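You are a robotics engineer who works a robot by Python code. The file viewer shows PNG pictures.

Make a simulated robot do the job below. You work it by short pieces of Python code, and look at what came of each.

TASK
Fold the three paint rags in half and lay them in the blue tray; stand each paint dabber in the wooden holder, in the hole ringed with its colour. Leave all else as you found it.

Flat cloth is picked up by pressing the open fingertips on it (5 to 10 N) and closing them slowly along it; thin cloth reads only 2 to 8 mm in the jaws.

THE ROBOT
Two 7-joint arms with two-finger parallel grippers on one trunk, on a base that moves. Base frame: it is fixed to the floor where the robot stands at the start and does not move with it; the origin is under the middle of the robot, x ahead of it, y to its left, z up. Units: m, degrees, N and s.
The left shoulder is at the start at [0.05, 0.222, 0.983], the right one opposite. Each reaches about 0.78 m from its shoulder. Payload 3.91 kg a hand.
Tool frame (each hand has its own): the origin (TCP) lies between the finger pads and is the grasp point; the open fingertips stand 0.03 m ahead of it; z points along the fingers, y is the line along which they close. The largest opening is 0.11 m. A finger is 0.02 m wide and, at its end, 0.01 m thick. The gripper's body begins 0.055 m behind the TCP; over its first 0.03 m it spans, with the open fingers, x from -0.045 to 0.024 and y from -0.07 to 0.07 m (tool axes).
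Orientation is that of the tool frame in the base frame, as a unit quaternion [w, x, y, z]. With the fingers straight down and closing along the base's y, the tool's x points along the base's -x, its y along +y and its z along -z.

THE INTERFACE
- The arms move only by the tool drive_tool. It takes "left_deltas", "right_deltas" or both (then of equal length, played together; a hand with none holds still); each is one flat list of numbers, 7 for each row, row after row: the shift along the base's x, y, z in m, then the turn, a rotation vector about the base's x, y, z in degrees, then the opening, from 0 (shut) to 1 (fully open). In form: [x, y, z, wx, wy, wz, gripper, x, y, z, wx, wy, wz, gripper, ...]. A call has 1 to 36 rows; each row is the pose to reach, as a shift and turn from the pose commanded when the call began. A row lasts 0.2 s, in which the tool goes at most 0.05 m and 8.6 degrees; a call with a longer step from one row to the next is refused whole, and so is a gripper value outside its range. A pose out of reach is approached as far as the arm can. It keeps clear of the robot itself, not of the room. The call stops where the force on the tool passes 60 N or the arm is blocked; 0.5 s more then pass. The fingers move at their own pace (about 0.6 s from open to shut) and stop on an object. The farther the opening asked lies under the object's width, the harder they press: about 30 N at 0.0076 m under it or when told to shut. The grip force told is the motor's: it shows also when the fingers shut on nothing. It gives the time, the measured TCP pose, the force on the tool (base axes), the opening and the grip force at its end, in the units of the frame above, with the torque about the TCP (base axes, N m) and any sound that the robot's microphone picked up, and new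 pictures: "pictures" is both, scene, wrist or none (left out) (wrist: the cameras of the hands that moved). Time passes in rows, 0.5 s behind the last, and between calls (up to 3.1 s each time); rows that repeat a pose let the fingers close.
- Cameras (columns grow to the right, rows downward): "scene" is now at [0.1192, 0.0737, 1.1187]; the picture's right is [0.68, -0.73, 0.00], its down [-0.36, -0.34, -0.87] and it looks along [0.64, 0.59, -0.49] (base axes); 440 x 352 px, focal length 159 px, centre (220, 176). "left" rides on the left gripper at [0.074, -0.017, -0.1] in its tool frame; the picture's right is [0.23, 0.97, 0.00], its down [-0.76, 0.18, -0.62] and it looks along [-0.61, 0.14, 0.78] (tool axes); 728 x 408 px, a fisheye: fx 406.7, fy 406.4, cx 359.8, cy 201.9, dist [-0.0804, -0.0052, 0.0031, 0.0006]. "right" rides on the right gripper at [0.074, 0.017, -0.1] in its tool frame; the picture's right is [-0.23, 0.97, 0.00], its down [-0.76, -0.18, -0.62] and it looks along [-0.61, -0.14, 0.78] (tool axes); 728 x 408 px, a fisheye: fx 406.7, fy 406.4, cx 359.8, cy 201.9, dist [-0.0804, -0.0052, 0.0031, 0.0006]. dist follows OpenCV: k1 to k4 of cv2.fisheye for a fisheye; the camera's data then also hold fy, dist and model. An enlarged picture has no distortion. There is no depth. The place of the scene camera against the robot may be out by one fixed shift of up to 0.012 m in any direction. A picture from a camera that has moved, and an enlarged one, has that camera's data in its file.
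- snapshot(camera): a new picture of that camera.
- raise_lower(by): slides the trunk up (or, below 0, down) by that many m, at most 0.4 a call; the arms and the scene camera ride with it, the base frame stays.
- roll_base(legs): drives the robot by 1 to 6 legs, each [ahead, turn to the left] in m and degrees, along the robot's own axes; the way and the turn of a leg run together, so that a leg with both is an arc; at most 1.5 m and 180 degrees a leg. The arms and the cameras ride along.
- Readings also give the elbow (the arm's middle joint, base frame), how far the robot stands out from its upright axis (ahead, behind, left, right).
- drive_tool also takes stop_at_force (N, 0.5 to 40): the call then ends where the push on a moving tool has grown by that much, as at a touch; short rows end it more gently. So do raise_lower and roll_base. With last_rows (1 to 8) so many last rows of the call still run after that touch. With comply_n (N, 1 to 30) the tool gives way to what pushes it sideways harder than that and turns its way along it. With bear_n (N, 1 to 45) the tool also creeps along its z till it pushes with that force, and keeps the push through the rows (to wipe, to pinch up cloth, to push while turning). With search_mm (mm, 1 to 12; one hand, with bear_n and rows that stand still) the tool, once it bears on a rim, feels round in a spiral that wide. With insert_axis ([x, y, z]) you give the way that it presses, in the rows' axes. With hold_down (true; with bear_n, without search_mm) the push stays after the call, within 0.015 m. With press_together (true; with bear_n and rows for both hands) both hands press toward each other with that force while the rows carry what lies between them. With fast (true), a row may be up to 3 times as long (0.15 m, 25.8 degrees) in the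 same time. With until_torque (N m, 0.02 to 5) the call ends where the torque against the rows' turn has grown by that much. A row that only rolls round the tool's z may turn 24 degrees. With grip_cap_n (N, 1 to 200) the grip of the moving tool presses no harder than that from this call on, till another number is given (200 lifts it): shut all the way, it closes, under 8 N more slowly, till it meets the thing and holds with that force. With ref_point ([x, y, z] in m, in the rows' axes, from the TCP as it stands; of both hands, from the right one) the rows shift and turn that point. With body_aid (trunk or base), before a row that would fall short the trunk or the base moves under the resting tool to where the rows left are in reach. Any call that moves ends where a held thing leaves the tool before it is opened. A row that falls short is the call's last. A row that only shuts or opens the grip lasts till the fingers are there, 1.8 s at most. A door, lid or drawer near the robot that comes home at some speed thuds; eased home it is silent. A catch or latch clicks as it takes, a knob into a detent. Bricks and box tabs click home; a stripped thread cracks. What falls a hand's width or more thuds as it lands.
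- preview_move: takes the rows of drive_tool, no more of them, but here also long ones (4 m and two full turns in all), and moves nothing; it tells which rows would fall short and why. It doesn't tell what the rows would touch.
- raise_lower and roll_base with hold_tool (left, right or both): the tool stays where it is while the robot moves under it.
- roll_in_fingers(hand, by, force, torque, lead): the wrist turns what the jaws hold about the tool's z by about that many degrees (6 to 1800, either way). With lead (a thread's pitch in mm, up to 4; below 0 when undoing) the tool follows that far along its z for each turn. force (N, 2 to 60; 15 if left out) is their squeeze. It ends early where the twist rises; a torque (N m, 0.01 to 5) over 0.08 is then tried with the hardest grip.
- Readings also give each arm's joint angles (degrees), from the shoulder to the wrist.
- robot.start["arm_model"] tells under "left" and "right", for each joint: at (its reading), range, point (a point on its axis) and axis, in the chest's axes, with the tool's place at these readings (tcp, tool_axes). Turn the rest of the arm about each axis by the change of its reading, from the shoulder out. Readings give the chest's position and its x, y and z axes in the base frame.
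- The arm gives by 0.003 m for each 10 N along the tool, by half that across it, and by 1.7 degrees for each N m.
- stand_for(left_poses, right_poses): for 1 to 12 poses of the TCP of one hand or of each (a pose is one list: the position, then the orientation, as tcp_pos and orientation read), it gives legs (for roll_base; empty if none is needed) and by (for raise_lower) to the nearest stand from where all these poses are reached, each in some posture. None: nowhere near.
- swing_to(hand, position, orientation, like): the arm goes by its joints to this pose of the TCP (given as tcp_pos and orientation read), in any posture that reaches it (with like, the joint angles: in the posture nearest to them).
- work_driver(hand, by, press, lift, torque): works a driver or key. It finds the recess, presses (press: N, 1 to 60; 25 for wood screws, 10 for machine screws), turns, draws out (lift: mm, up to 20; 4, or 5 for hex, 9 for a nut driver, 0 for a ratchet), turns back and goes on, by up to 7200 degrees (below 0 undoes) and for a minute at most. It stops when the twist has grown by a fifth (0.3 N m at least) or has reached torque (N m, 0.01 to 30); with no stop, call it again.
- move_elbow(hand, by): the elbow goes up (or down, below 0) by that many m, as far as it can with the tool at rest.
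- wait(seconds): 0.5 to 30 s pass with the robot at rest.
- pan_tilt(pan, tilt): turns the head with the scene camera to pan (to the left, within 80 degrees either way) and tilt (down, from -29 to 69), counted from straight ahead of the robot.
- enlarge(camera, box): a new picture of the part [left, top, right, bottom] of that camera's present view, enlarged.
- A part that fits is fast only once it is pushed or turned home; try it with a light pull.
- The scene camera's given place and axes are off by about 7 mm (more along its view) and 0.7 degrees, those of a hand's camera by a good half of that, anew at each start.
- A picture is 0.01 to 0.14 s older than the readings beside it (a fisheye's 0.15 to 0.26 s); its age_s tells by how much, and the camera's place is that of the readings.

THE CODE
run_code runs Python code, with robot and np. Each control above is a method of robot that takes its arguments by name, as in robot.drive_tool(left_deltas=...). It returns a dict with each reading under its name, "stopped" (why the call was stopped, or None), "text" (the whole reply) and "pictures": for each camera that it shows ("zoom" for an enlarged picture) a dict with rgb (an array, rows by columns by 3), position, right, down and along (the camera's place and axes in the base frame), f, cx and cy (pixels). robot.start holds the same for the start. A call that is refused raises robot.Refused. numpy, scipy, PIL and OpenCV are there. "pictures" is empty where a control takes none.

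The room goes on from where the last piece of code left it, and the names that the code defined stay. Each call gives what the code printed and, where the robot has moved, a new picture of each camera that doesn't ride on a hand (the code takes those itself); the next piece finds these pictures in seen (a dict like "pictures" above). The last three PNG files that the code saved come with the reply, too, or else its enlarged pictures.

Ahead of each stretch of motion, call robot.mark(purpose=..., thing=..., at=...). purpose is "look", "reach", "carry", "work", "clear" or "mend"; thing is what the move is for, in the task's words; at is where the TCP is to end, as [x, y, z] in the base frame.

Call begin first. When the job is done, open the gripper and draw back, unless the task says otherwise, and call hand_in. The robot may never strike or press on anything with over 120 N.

Request:
begin()

```text
The code runs in /workdir/runs/start0.
t: 0.0
left_tcp_pos: [0.3379, 0.4167, 1.0016]
left_orientation: [0.0, 0.0, 1.0, 0.0]
left_ft_force: [0.0, 0.0, 0.0]
left_moment: [0.0, 0.0, 0.0]
left_finger_gap: 0.11
left_finger_force: 0.0
left_joint angles: [4.2, 122.8, 9.7, 100.5, 125.0, -96.4, 14.1]
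left_elbow: [0.058, 0.47, 1.148]
right_tcp_pos: [0.4009, 0.0425, 0.9415]
right_orientation: [0.0, -0.001, 1.0, 0.0]
right_ft_force: [0.0, 0.0, 0.0]
right_moment: [0.0, 0.0, 0.0]
right_finger_gap: 0.11
right_finger_force: 0.0
right_joint angles: [111.2, 6.1, -87.8, 83.3, -69.4, 96.6, -101.2]
right_elbow: [0.328, -0.234, 1.091]
trunk travel left (down, up): [-0.225, 0.258]
robot x, y, heading: [0.0018, 0.0012, -0.3]
stands out: [0.45, 0.29, 0.54, 0.29]
chest position: [-0.0, -0.0, 0.9829]
chest axes: [[1.0, 0.0, 0.0], [0.0, 1.0, 0.0], [0.0, 0.0, 1.0]]
head pan, tilt: [43.0, 29.6]
at 0 s; pictures: scene
```

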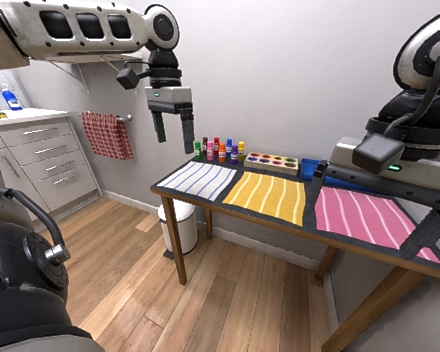

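```python
import numpy as np, cv2
from PIL import Image
print(robot.start.keys())
print({k:v for k,v in robot.start['pictures']['scene'].items() if k!='rgb'})
print(robot.start['arm_model'])
def save(p,name): Image.fromarray(np.asarray(p['rgb']).astype(np.uint8)).save(name)
r=robot.enlarge(camera='scene',box=[140,110,440,300]); save(r['pictures']['zoom'],'a.png'); Z1=r['pictures']['zoom']
print({k:v for k,v in Z1.items() if k!='rgb'},Z1['rgb'].shape)
r=robot.enlarge(camera='scene',box=[185,120,310,200]); save(r['pictures']['zoom'],'b.png'); Z2=r['pictures']['zoom']
r=robot.snapshot(camera='right'); print(r['pictures'].keys()); save(r['pictures']['right'],'c.png'); R0=r['pictures']['right']
```

```text
dict_keys(['stopped', 'text', 't', 'left_tcp_pos', 'left_orientation', 'left_ft_force', 'left_moment', 'left_finger_gap', 'left_finger_force', 'left_joint angles', 'left_elbow', 'right_tcp_pos', 'right_orientation', 'right_ft_force', 'right_moment', 'right_finger_gap', 'right_finger_force', 'right_joint angles', 'right_elbow', 'trunk travel left (down, up)', 'robot x, y, heading', 'stands out', 'chest position', 'chest axes', 'head pan, tilt', 'pictures', 'arm_model'])
{'position': array([0.1192, 0.0737, 1.1187]), 'right': array([ 0.6816, -0.7317,  0.    ]), 'down': array([-0.3614, -0.3367, -0.8695]), 'along': array([ 0.6362,  0.5927, -0.494 ]), 'f': 159.3, 'cx': 220.0, 'cy': 176.0, 'age_s': 0.038}
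{'left': {'at': [4.19, 122.84, 9.71, 100.5, 125.02, -96.41, 14.14], 'range': [[-66.0, 170.0], [-23.0, 147.0], [-147.0, 147.0], [2.0, 144.0], [-164.0, 164.0], [-115.0, 115.0], [-172.0, 172.0]], 'point': [[0.05, 0.1578, 0.0], [0.05, 0.2222, 0.0], [0.0465, 0.2973, 0.0483], [0.0577, 0.4704, 0.1652], [0.1492, 0.4642, 0.1869], [0.338, 0.4166, 0.2087], [0.3379, 0.4167, 0.1537]], 'axis': [[0.0, -1.0, 0.0], [0.9973, 0.0, 0.073], [0.0396, -0.8402, -0.5409], [0.2287, 0.5346, -0.8136], [-0.9636, 0.2431, -0.1112], [-0.2445, -0.9696, -0.0004], [0.0004, -0.0005, 1.0]], 'slides': [False, False, False, False, False, False, False], 'tcp': [0.3379, 0.4167, 0.0187], 'tool_axes': [[-1.0, 0.0003, 0.0004], [0.0003, 1.0, 0.0005], [-0.0004, 0.0005, -1.0]]}, 'right': {'at': [111.2, 6.07, -87.81, 83.34, -69.41, 96.59, -101.19], 'range': [[-66.0, 170.0], [-23.0, 147.0], [-147.0, 147.0], [2.0, 144.0], [-164.0, 164.0], [-115.0, 115.0], [-172.0, 172.0]], 'point': [[0.05, -0.1578, 0.0], [0.05, -0.2222, 0.0], [0.1328, -0.2317, 0.0321], [0.3276, -0.2338, 0.1085], [0.3635, -0.1484, 0.1261], [0.401, 0.0425, 0.1486], [0.401, 0.0425, 0.0936]], 'axis': [[0.0, -1.0, 0.0], [0.3616, 0.0, -0.9323], [0.9271, -0.1057, 0.3596], [-0.3651, -0.038, 0.9302], [0.1916, 0.9747, 0.115], [-0.9812, 0.1928, 0.0008], [-0.0008, 0.0004, -1.0]], 'slides': [False, False, False, False, False, False, False], 'tcp': [0.4009, 0.0425, -0.0414], 'tool_axes': [[-1.0, -0.0012, 0.0008], [-0.0012, 1.0, 0.0004], [-0.0008, 0.0004, -1.0]]}}
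{'position': array([0.1192, 0.0737, 1.1187]), 'right': array([ 0.6816, -0.7317,  0.    ]), 'down': array([-0.3614, -0.3367, -0.8695]), 'along': array([ 0.6362,  0.5927, -0.494 ]), 'f': 233.6, 'cx': 117.3, 'cy': 133.5, 'age_s': 0.038} (352, 440, 3)
dict_keys(['right'])
at 0 s; pictures: a.png, b.png, c.png
```

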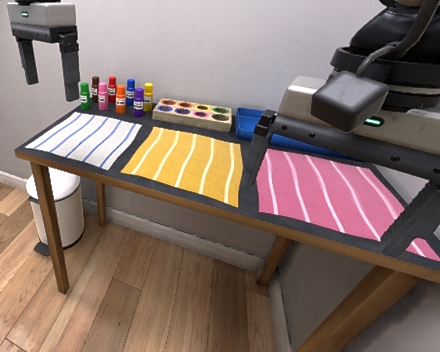

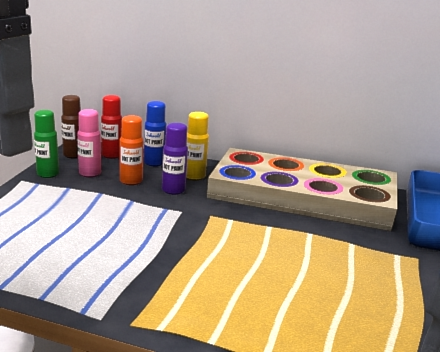

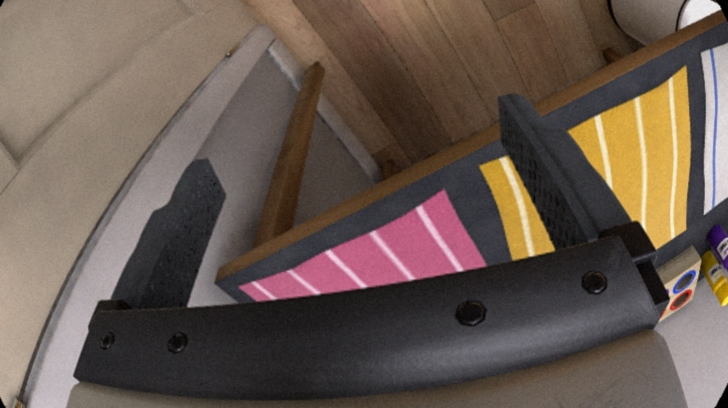

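```python
r=robot.snapshot(camera='left'); save(r['pictures']['left'],'c.png'); L0=r['pictures']['left']
print({k:v for k,v in L0.items() if k!='rgb'})
print({k:v for k,v in R0.items() if k!='rgb'})
S0=robot.snapshot(camera='scene')['pictures']['scene']
Image.fromarray(S0['rgb']).resize((1320,1056),Image.LANCZOS).save('a.png')
```

```text
{'position': array([0.2639, 0.3993, 1.1021]), 'right': array([-2.270e-01,  9.739e-01, -8.000e-04]), 'down': array([0.7609, 0.1779, 0.6241]), 'along': array([ 0.608 ,  0.141 , -0.7814]), 'f': 406.7, 'cx': 359.8, 'cy': 201.9, 'fy': 406.4, 'dist': array([-0.0804, -0.0052,  0.0031,  0.0006]), 'model': 'fisheye', 'age_s': 0.161}
{'position': array([0.3264, 0.0585, 1.0414]), 'right': array([ 2.257e-01,  9.742e-01, -5.000e-04]), 'down': array([ 0.7614, -0.1761,  0.624 ]), 'along': array([ 0.6078, -0.1413, -0.7815]), 'f': 406.7, 'cx': 359.8, 'cy': 201.9, 'fy': 406.4, 'dist': array([-0.0804, -0.0052,  0.0031,  0.0006]), 'model': 'fisheye', 'age_s': 0.218}
at 0 s; pictures: c.png, a.png
```

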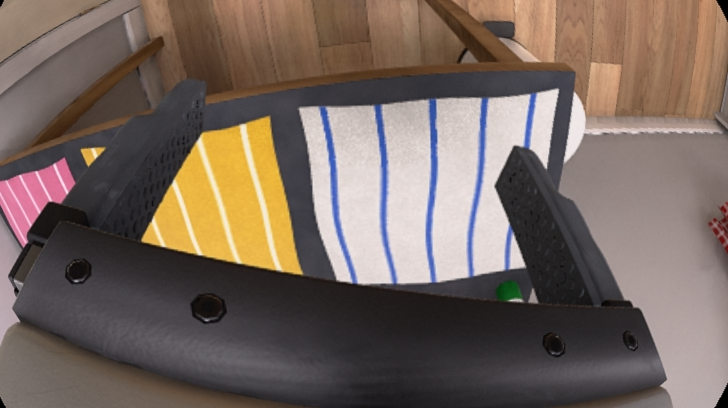

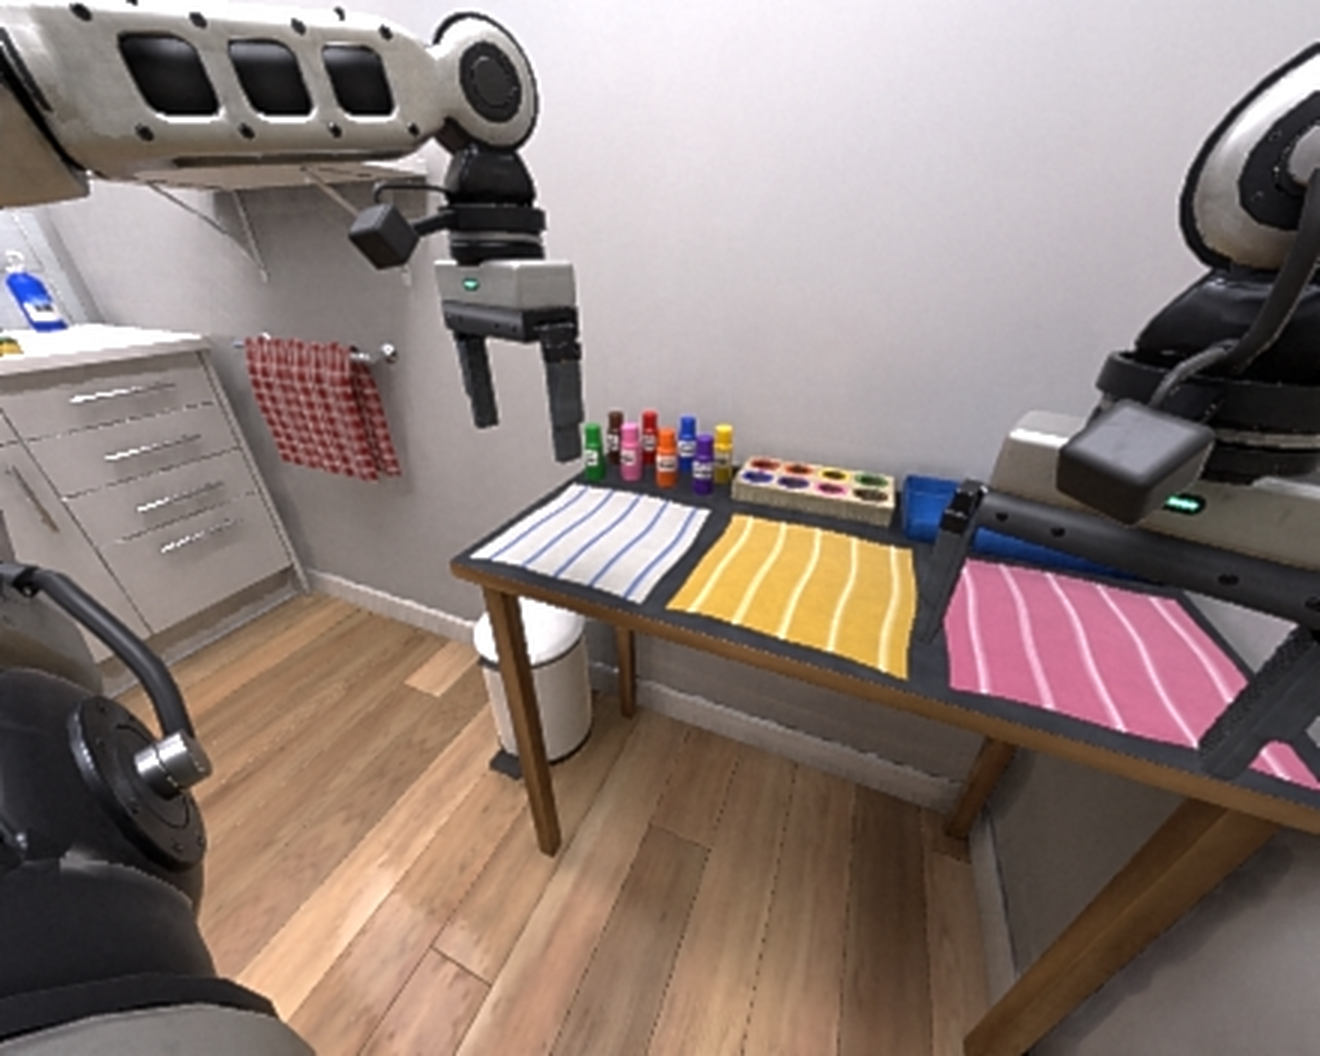

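```python
from scipy.spatial.transform import Rotation as Rot
def ray(p,u,v):
    x=(u-p['cx'])/p['f']; y=(v-p['cy'])/p.get('fy',p['f'])
    if p.get('model')=='fisheye':
        td=np.hypot(x,y); k=p['dist']; t=td
        for _ in range(30):
            t=td/(1+k[0]*t**2+k[1]*t**4+k[2]*t**6+k[3]*t**8)
        s=np.sin(t)/max(td,1e-9); d=np.array([x*s,y*s,np.cos(t)])
    else: d=np.array([x,y,1.])
    w=d[0]*np.array(p['right'])+d[1]*np.array(p['down'])+d[2]*np.array(p['along'])
    return np.array(p['position']),w/np.linalg.norm(w)
def proj(p,P):
    q=np.array(P,float)-p['position']; x,y,z=q@p['right'],q@p['down'],q@p['along']
    if p.get('model')=='fisheye':
        r=np.hypot(x,y); t=np.arctan2(r,z); k=p['dist']; td=t*(1+k[0]*t**2+k[1]*t**4+k[2]*t**6+k[3]*t**8)
        return np.array([p['cx']+p['f']*td*x/r,p['cy']+p['fy']*td*y/r])
    return np.array([p['cx']+p['f']*x/z,p['cy']+p['f']*y/z])
def onz(p,u,v,z):
    o,d=ray(p,u,v); return o+d*(z-o[2])/d[2]
def tri(obs):
    A=np.zeros((3,3));b=np.zeros(3);rs=[]
    for p,u,v in obs:
        o,d=ray(p,u,v); M=np.eye(3)-np.outer(d,d); A+=M;b+=M@o;rs.append((o,M))
    X=np.linalg.solve(A,b); return X,[round(float(np.linalg.norm(M@(X-o))),4) for o,M in rs]
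np.set_printoptions(precision=4,suppress=True)
print('white near-left',tri([(S0,470/3,556/3),(L0,559,88)]))
print('white near-right',tri([(S0,642/3,603/3),(L0,299,107)]))
print('yellow near-left',tri([(S0,668/3,607/3),(L0,270,116),(R0,686,66)]))
print('yellow near-right',tri([(S0,907/3,678/3),(L0,81,149),(R0,480,165)]))
print('pink near-left',tri([(S0,950/3,686/3),(L0,66,157),(R0,445,189)]))
print('table near-left',tri([(S0,451/3,562/3),(L0,574,70)]))
```

```text
white near-left (array([0.3363, 0.6092, 0.7799]), [0.0035, 0.0035])
white near-right (array([0.4223, 0.3817, 0.7765]), [0.0021, 0.0021])
yellow near-left (array([0.4462, 0.3569, 0.7648]), [0.0071, 0.0027, 0.0058])
yellow near-right (array([0.5213, 0.1191, 0.768 ]), [0.0046, 0.001, 0.0041])
pink near-left (array([0.5393, 0.0866, 0.7674]), [0.0041, 0.0013, 0.0041])
table near-left (array([0.3142, 0.6196, 0.7762]), [0.003, 0.003])
at 0 s; pictures: none, as the robot has not moved
```

```python
def projN(p,P):
    q=P-p['position']; x,y,z=q@p['right'],q@p['down'],q@p['along']
    if p.get('model')=='fisheye':
        r=np.hypot(x,y)+1e-12; t=np.arctan2(r,z); k=p['dist']; td=t*(1+k[0]*t**2+k[1]*t**4+k[2]*t**6+k[3]*t**8)
        u=p['cx']+p['f']*td*x/r; v=p['cy']+p['fy']*td*y/r; u[t>1.3]=-99
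        return u,v
    zz=np.where(z>1e-3,z,1e-9)
    return p['cx']+p['f']*x/zz,p['cy']+p['f']*y/zz
def ortho(p,z,xr,yr,res=0.001,F=None,grid=0.05):
    # picture up = +x, left = +y ; F=(origin2d,angle deg) optional frame
    xs=np.arange(xr[1],xr[0],-res); ys=np.arange(yr[1],yr[0],-res)
    X,Y=np.meshgrid(xs,ys,indexing='ij')
    if F is not None:
        c,s=np.cos(np.radians(F[1])),np.sin(np.radians(F[1])); X,Y=F[0][0]+c*X-s*Y,F[0][1]+s*X+c*Y
    P=np.stack([X,Y,np.full_like(X,z)],-1); u,v=projN(p,P)
    im=cv2.remap(np.ascontiguousarray(p['rgb']).astype(np.uint8),(u-0.5).astype(np.float32),(v-0.5).astype(np.float32),cv2.INTER_CUBIC)
    if grid:
        ov=im.copy()
        for x in np.arange(np.ceil(xr[0]/grid)*grid,xr[1],grid):
            i=int(round((xr[1]-x)/res)); cv2.line(ov,(0,i),(im.shape[1],i),(0,255,255),1); cv2.putText(im,'%.2f'%x,(2,i-2),0,0.4,(255,0,0),1);cv2.putText(ov,'%.2f'%x,(2,i-2),0,0.4,(255,0,0),1)
        for y in np.arange(np.ceil(yr[0]/grid)*grid,yr[1],grid):
            j=int(round((yr[1]-y)/res)); cv2.line(ov,(j,0),(j,im.shape[0]),(0,255,255),1); cv2.putText(im,'%.2f'%y,(j+2,12),0,0.4,(255,0,0),1);cv2.putText(ov,'%.2f'%y,(j+2,12),0,0.4,(255,0,0),1)
        im=cv2.addWeighted(im,0.7,ov,0.3,0)
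    return im
F0=((0,0),21)
Image.fromarray(ortho(Z1,0.77,(0.4,1.1),(-0.6,0.65),F=F0)).save('a.png')
Image.fromarray(ortho(L0,0.77,(0.4,1.1),(-0.6,0.65),F=F0)).save('b.png')
Image.fromarray(ortho(R0,0.77,(0.4,1.1),(-0.6,0.65),F=F0)).save('c.png')
```

```text
at 0 s; pictures: a.png, b.png, c.png
```

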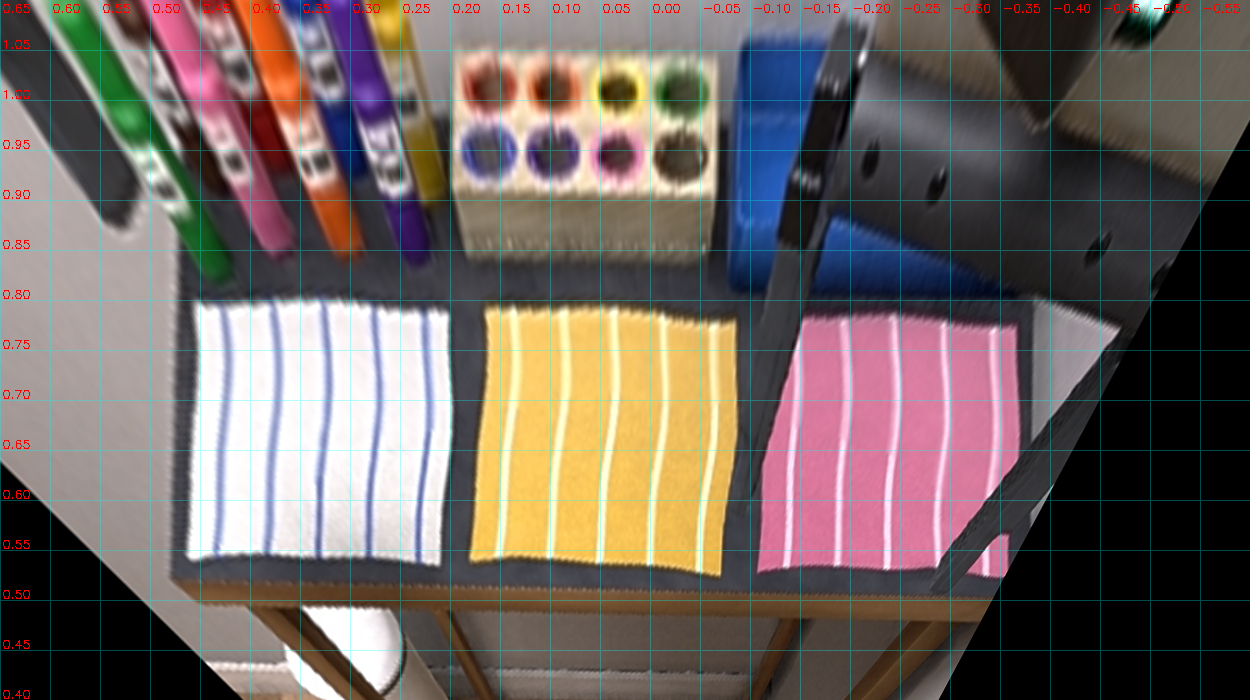

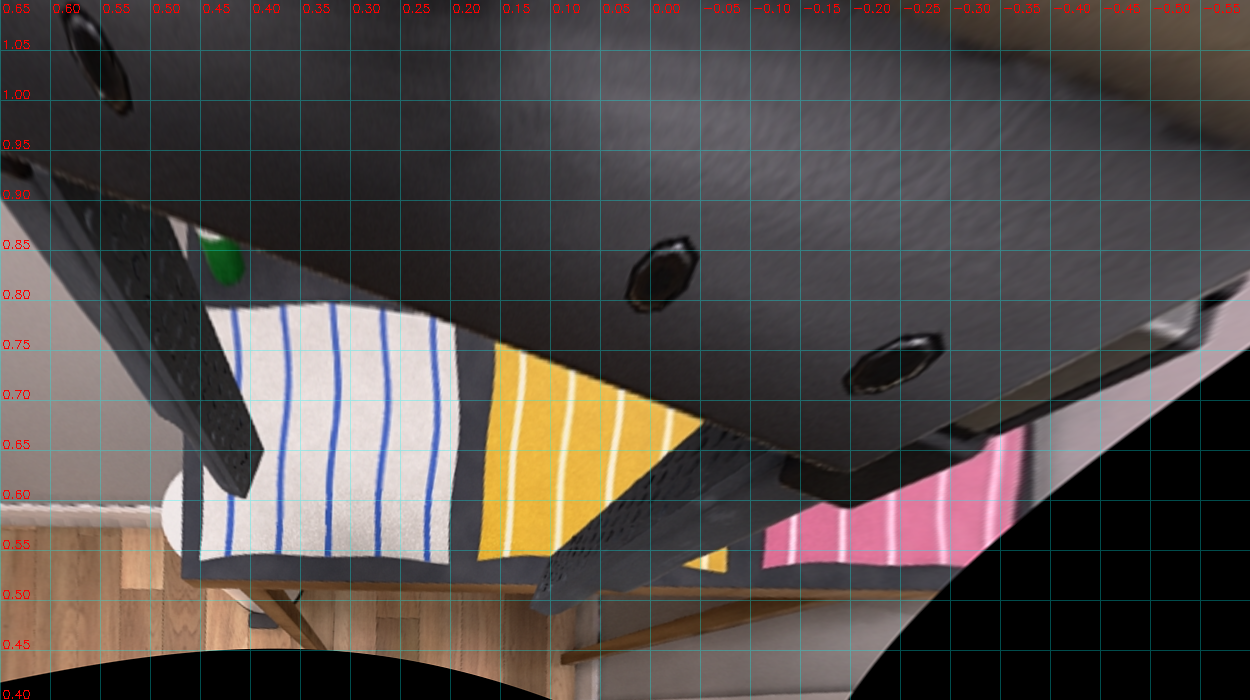

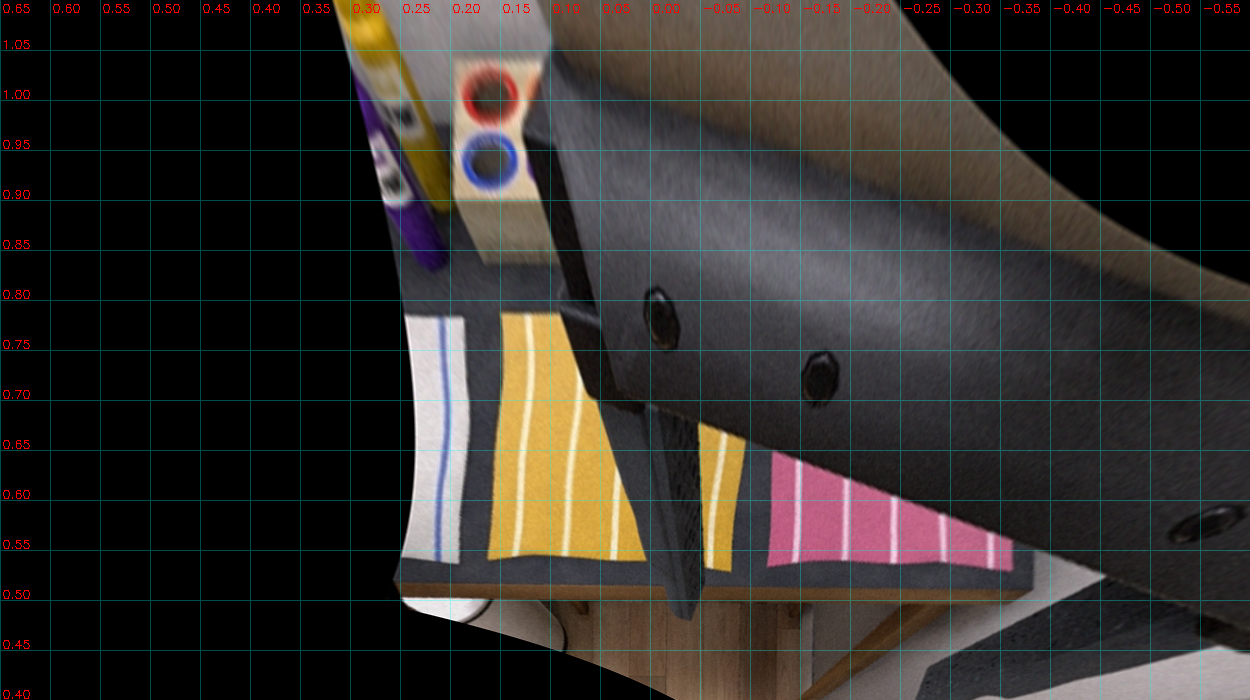

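```python
TH=20.4
F0=((0,0),TH)
Image.fromarray(ortho(S0,0.0,(-0.2,1.4),(-1.0,1.0),res=0.002,F=F0,grid=0.1)).save('a.png')
Image.fromarray(ortho(R0,0.0,(-0.2,1.4),(-1.0,1.0),res=0.002,F=F0,grid=0.1)).save('b.png')
Image.fromarray(ortho(L0,0.0,(-0.2,1.4),(-1.0,1.0),res=0.002,F=F0,grid=0.1)).save('c.png')
```

```text
at 0 s; pictures: a.png, b.png, c.png
```

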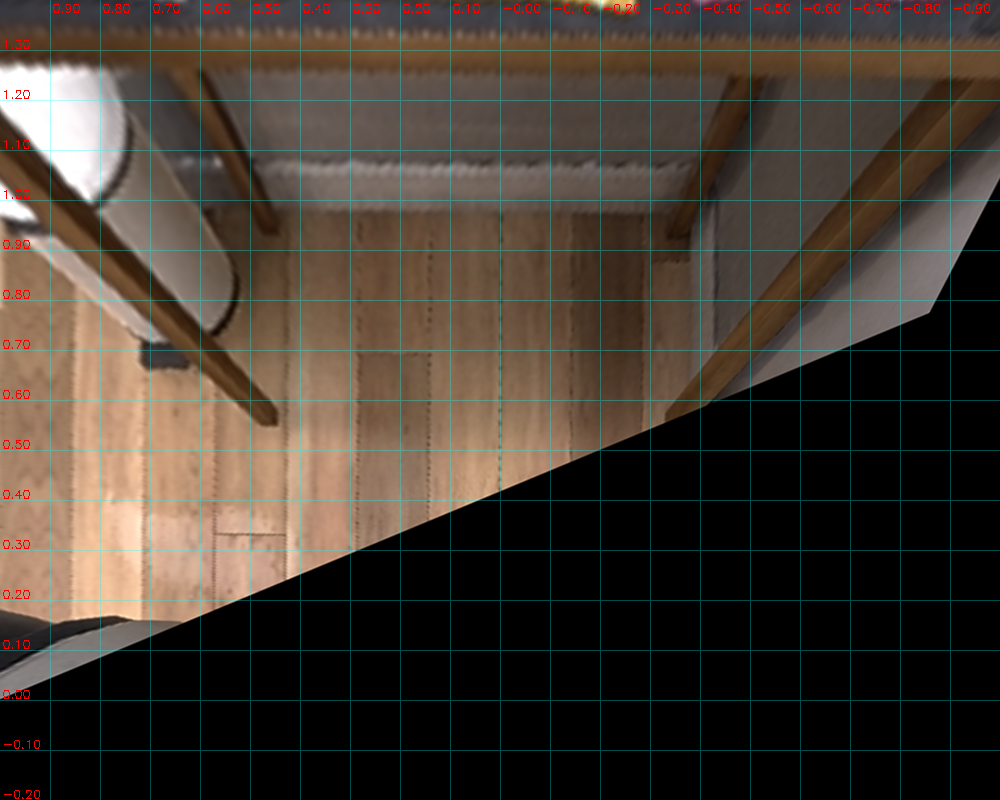

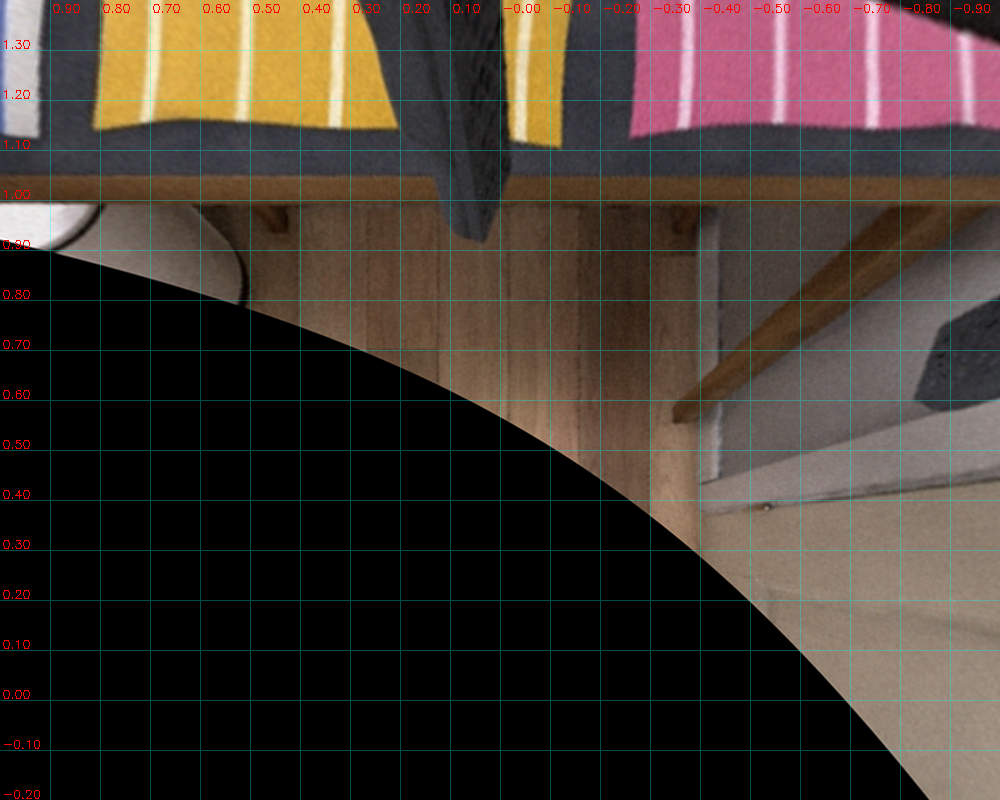

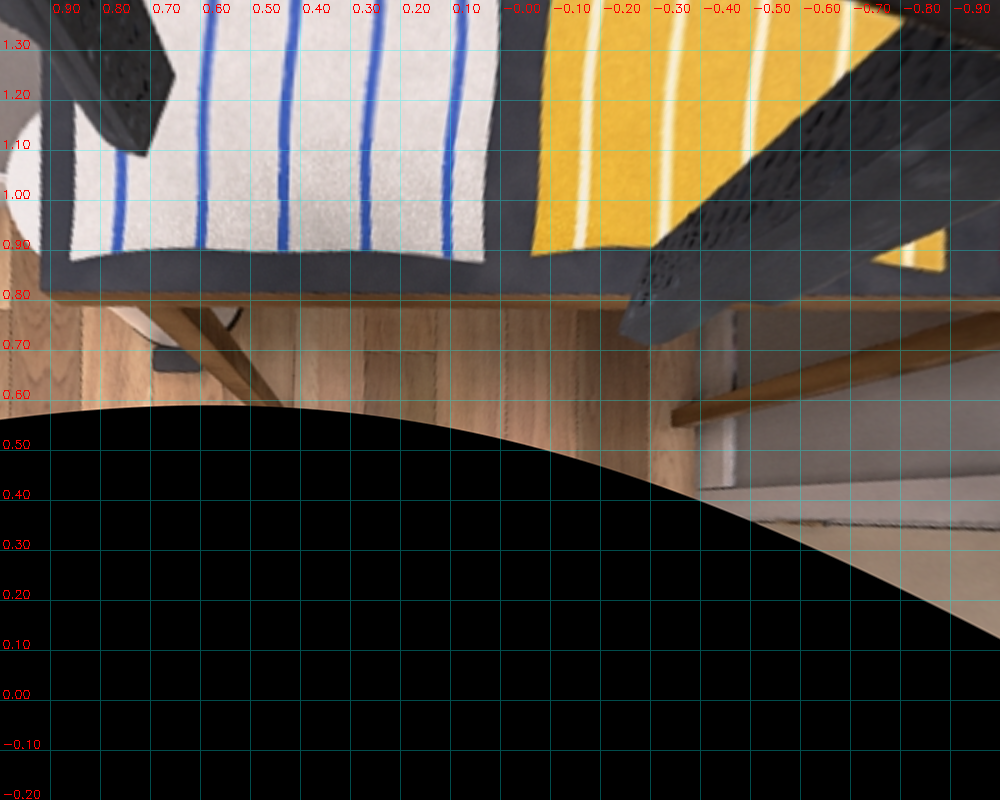

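```python
AM=robot.start['arm_model']
def fk(hand,q):
    m=AM[hand]; R=np.eye(3); t=np.zeros(3); pts=[]; axs=[]
    for i in range(7):
        p=R@np.array(m['point'][i])+t; a=R@np.array(m['axis'][i]); a/=np.linalg.norm(a)
        pts.append(p); axs.append(a)
        Ri=Rot.from_rotvec(a*np.radians(q[i]-m['at'][i])).as_matrix()
        R=Ri@R; t=Ri@(t-p)+p
    return R@np.array(m['tcp'])+t, R@np.array(m['tool_axes']).T, np.array(pts), np.array(axs)
for h in ('left','right'):
    p,R,pts,axs=fk(h,np.zeros(7)); print(h,p,'\n',R,'\n',pts,'\n',axs)
    p,R,pts,axs=fk(h,AM[h]['at']); print(np.linalg.norm(pts[3]-pts[1]),np.linalg.norm(pts[5]-pts[3]),np.linalg.norm(p-pts[5]))
r=robot.preview_move(right_deltas=[0.1,0.1,0,0,0,0,1, 0.2,0.1,0,0,0,0,1]); print(r)
r=robot.preview_move(right_deltas=[0.1,0.1,0,0,0,0,1, 0.4,0.1,0,0,0,0,1]); print(r)
c,s=np.cos(np.radians(TH)),np.sin(np.radians(TH)); RT=np.array([[c,-s,0],[s,c,0],[0,0,1]])
def W(p): return RT@np.array(p,float)
def T(p): return RT.T@np.array(p,float)
def toolR(yaw,tilt,lean=0):
    # table frame. yaw about z from default (camera toward robot); tilt>0 fingers point forward; lean>0 fingers point left
    R0_=np.diag([-1.,1,-1])
    return Rot.from_euler('x',lean,degrees=True).as_matrix()@Rot.from_euler('y',-tilt,degrees=True).as_matrix()@Rot.from_euler('z',yaw,degrees=True).as_matrix()@R0_
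def quat(Rw):
    q=Rot.from_matrix(Rw).as_quat(); return [float(q[3]),float(q[0]),float(q[1]),float(q[2])]
def pose(p,R): return [float(x) for x in W(p)]+quat(RT@R)
print(toolR(-90,30))
r=robot.stand_for(left_poses=[pose([0.665,0.145,0.8],toolR(-90,0)),pose([0.93,-0.135,0.9],toolR(-90,30))],right_poses=[pose([0.665,-0.045,0.8],toolR(-90,0)),pose([0.93,-0.325,0.9],toolR(-90,30))]); print(r)
```

```text
left [ 0.0499  0.2223 -0.7756] 
 [[-1.     -0.0001 -0.0001]
 [-0.0001  1.      0.0002]
 [ 0.0001  0.0002 -1.    ]] 
 [[ 0.05    0.1578  0.    ]
 [ 0.05    0.2222  0.    ]
 [ 0.05    0.2222 -0.0894]
 [ 0.07    0.2222 -0.2976]
 [ 0.05    0.2222 -0.3897]
 [ 0.05    0.2223 -0.5856]
 [ 0.0499  0.2224 -0.6406]] 
 [[ 0.     -1.      0.    ]
 [ 1.      0.     -0.0001]
 [ 0.0001 -0.      1.    ]
 [ 0.     -1.     -0.0001]
 [ 0.     -0.0001  1.    ]
 [ 0.0001 -1.     -0.0002]
 [ 0.0001 -0.0002  1.    ]]
0.29825085079509833 0.2887122789214203 0.19000005263157166
right [ 0.05   -0.2223 -0.7756] 
 [[-1.      0.0001  0.    ]
 [ 0.0001  1.      0.    ]
 [-0.      0.     -1.    ]] 
 [[ 0.05   -0.1578  0.    ]
 [ 0.05   -0.2222  0.    ]
 [ 0.05   -0.2223 -0.0893]
 [ 0.07   -0.2223 -0.2976]
 [ 0.05   -0.2223 -0.3897]
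 [ 0.05   -0.2223 -0.5856]
 [ 0.05   -0.2222 -0.6406]] 
 [[ 0.     -1.      0.    ]
 [-1.      0.      0.    ]
 [ 0.      0.     -1.    ]
 [ 0.     -1.     -0.0001]
 [ 0.      0.0001 -1.    ]
 [ 0.     -1.     -0.0001]
 [ 0.      0.     -1.    ]]
0.2982759963523716 0.28868193570086786 0.19000002631578766
{'stopped': None, 'text': 'right hand would fall short: row 1, 2 (row 1: joint 2 at its end (1 is at the shoulder); short by 0.021 m and 0.0 degrees; no clear posture reaches the last pose from here; it does with the base 0.2 m ahead and 0.0 to the left; with body_aid the robot looks for a place from which the rows are in reach)', 'right hand would fall short': 'row 1, 2 (row 1: joint 2 at its end (1 is at the shoulder); short by 0.021 m and 0.0 degrees; no clear posture reaches the last pose from here; it does with the base 0.2 m ahead and 0.0 to the left; with body_aid the robot looks for a place from which the rows are in reach)', 'pictures': {}}
{'stopped': None, 'text': 'right hand would fall short: row 1, 2 (row 1: joint 2 at its end (1 is at the shoulder); short by 0.021 m and 0.0 degrees; no clear posture reaches the last pose from here; it does with the base 0.45 m ahead and 0.0 to the left; with body_aid the robot looks for a place from which the rows are in reach)', 'right hand would fall short': 'row 1, 2 (row 1: joint 2 at its end (1 is at the shoulder); short by 0.021 m and 0.0 degrees; no clear posture reaches the last pose from here; it does with the base 0.45 m ahead and 0.0 to the left; with body_aid the robot looks for a place from which the rows are in reach)', 'pictures': {}}
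[[-0.     0.866  0.5  ]
 [ 1.     0.     0.   ]
 [-0.     0.5   -0.866]]
{'stopped': None, 'text': 'legs: [[0.0, 26.6], [0.3354, 0.0], [0.0, -26.6]]\nby: 0.1', 'legs': [[0.0, 26.6], [0.3354, 0.0], [0.0, -26.6]], 'by': 0.1, 'pictures': {}}
at 0 s; pictures: scene
```

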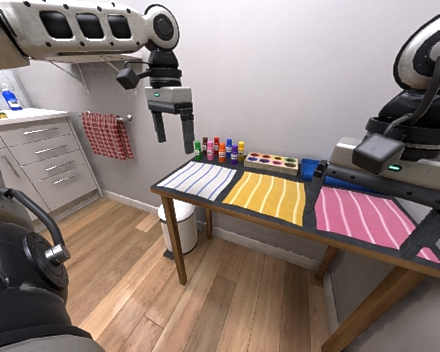

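```python
robot.mark(purpose='look',thing='room between the robot and the table',at=[0.40,0.04,0.94])
r=robot.pan_tilt(pan=5,tilt=62); S1=r['pictures']['scene']; print(r['text']); print({k:v for k,v in S1.items() if k!='rgb'})
Image.fromarray(S1['rgb']).resize((1320,1056),Image.LANCZOS).save('a.png')
```

```text
t: 1.4
left_tcp_pos: [0.3379, 0.4167, 1.0016]
left_orientation: [0.0, 0.0, 1.0, 0.0]
left_ft_force: [0.0, 0.0, -0.1]
left_moment: [0.01, 0.0, 0.0]
left_finger_gap: 0.11
left_finger_force: 0.0
left_joint angles: [4.2, 122.8, 9.7, 100.5, 125.0, -96.4, 14.1]
left_elbow: [0.058, 0.47, 1.148]
right_tcp_pos: [0.4009, 0.0426, 0.9415]
right_orientation: [0.0, -0.001, 1.0, 0.0]
right_ft_force: [0.0, -0.1, 0.0]
right_moment: [0.0, 0.0, 0.0]
right_finger_gap: 0.11
right_finger_force: 0.0
right_joint angles: [111.2, 6.1, -87.8, 83.3, -69.4, 96.6, -101.2]
right_elbow: [0.328, -0.234, 1.091]
trunk travel left (down, up): [-0.225, 0.258]
robot x, y, heading: [0.0018, 0.0012, -0.3]
stands out: [0.45, 0.29, 0.54, 0.29]
chest position: [-0.0, -0.0, 0.9829]
chest axes: [[1.0, 0.0, 0.0], [0.0, 1.0, 0.0], [0.0, 0.0, 1.0]]
head pan, tilt: [5.1, 61.8]
{'position': array([0.1138, 0.0066, 1.066 ]), 'right': array([ 0.0893, -0.996 ,  0.    ]), 'down': array([-0.8782, -0.0787, -0.4718]), 'along': array([ 0.4699,  0.0421, -0.8817]), 'f': 159.3, 'cx': 220.0, 'cy': 176.0, 'age_s': 0.042}
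at 1 s; pictures: scene, a.png
```

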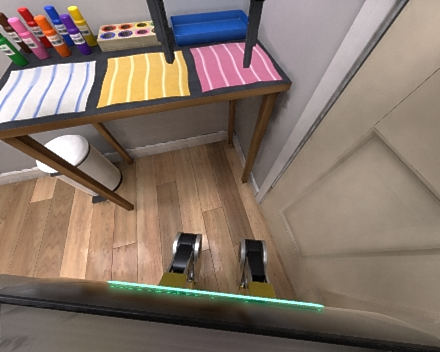

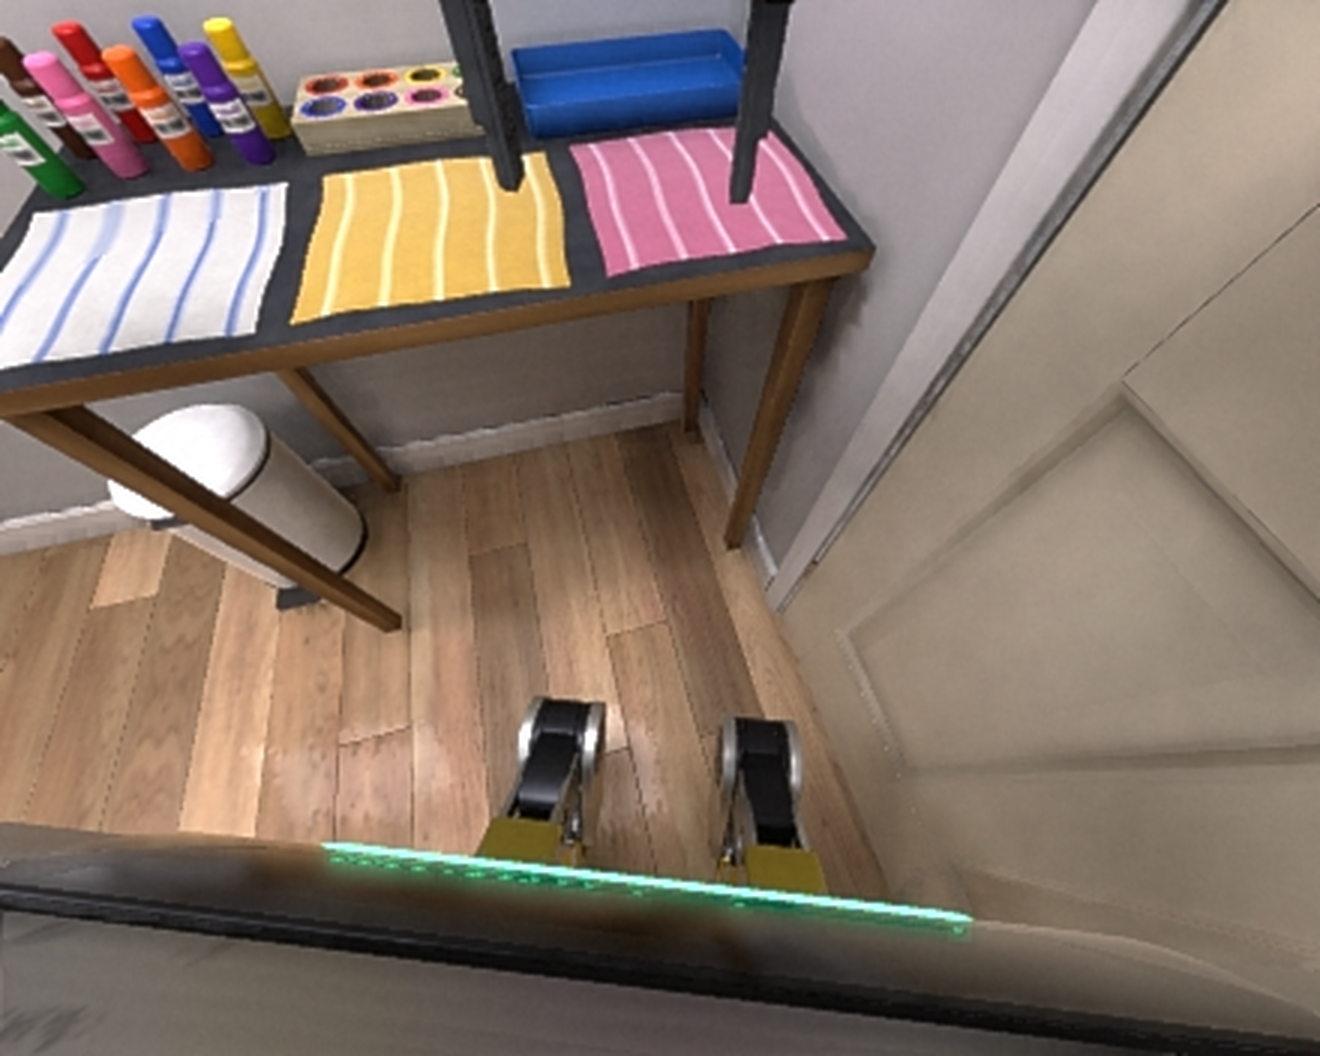

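```python
def zoom(cam,box,name=None,scale=2):
    p=robot.enlarge(camera=cam,box=box)['pictures']['zoom']
    if name:
        im=Image.fromarray(p['rgb']); im.resize((im.width*scale,im.height*scale),Image.LANCZOS).save(name)
    return p
Zt=zoom('scene',[165,0,265,80],'a.png',3)
Zh=zoom('scene',[90,0,170,64],'b.png',3)
Zd=zoom('scene',[0,0,100,80],'c.png',3)
for p in (Zt,Zh,Zd): print({k:v for k,v in p.items() if k!='rgb'})
```

```text
{'position': array([0.1138, 0.0066, 1.066 ]), 'right': array([ 0.0893, -0.996 ,  0.    ]), 'down': array([-0.8782, -0.0787, -0.4718]), 'along': array([ 0.4699,  0.0421, -0.8817]), 'f': 700.8, 'cx': 242.0, 'cy': 774.4, 'age_s': 0.042}
{'position': array([0.1138, 0.0066, 1.066 ]), 'right': array([ 0.0893, -0.996 ,  0.    ]), 'down': array([-0.8782, -0.0787, -0.4718]), 'along': array([ 0.4699,  0.0421, -0.8817]), 'f': 876.0, 'cx': 715.0, 'cy': 968.0, 'age_s': 0.042}
{'position': array([0.1138, 0.0066, 1.066 ]), 'right': array([ 0.0893, -0.996 ,  0.    ]), 'down': array([-0.8782, -0.0787, -0.4718]), 'along': array([ 0.4699,  0.0421, -0.8817]), 'f': 700.8, 'cx': 968.0, 'cy': 774.4, 'age_s': 0.042}
at 1 s; pictures: a.png, b.png, c.png
```

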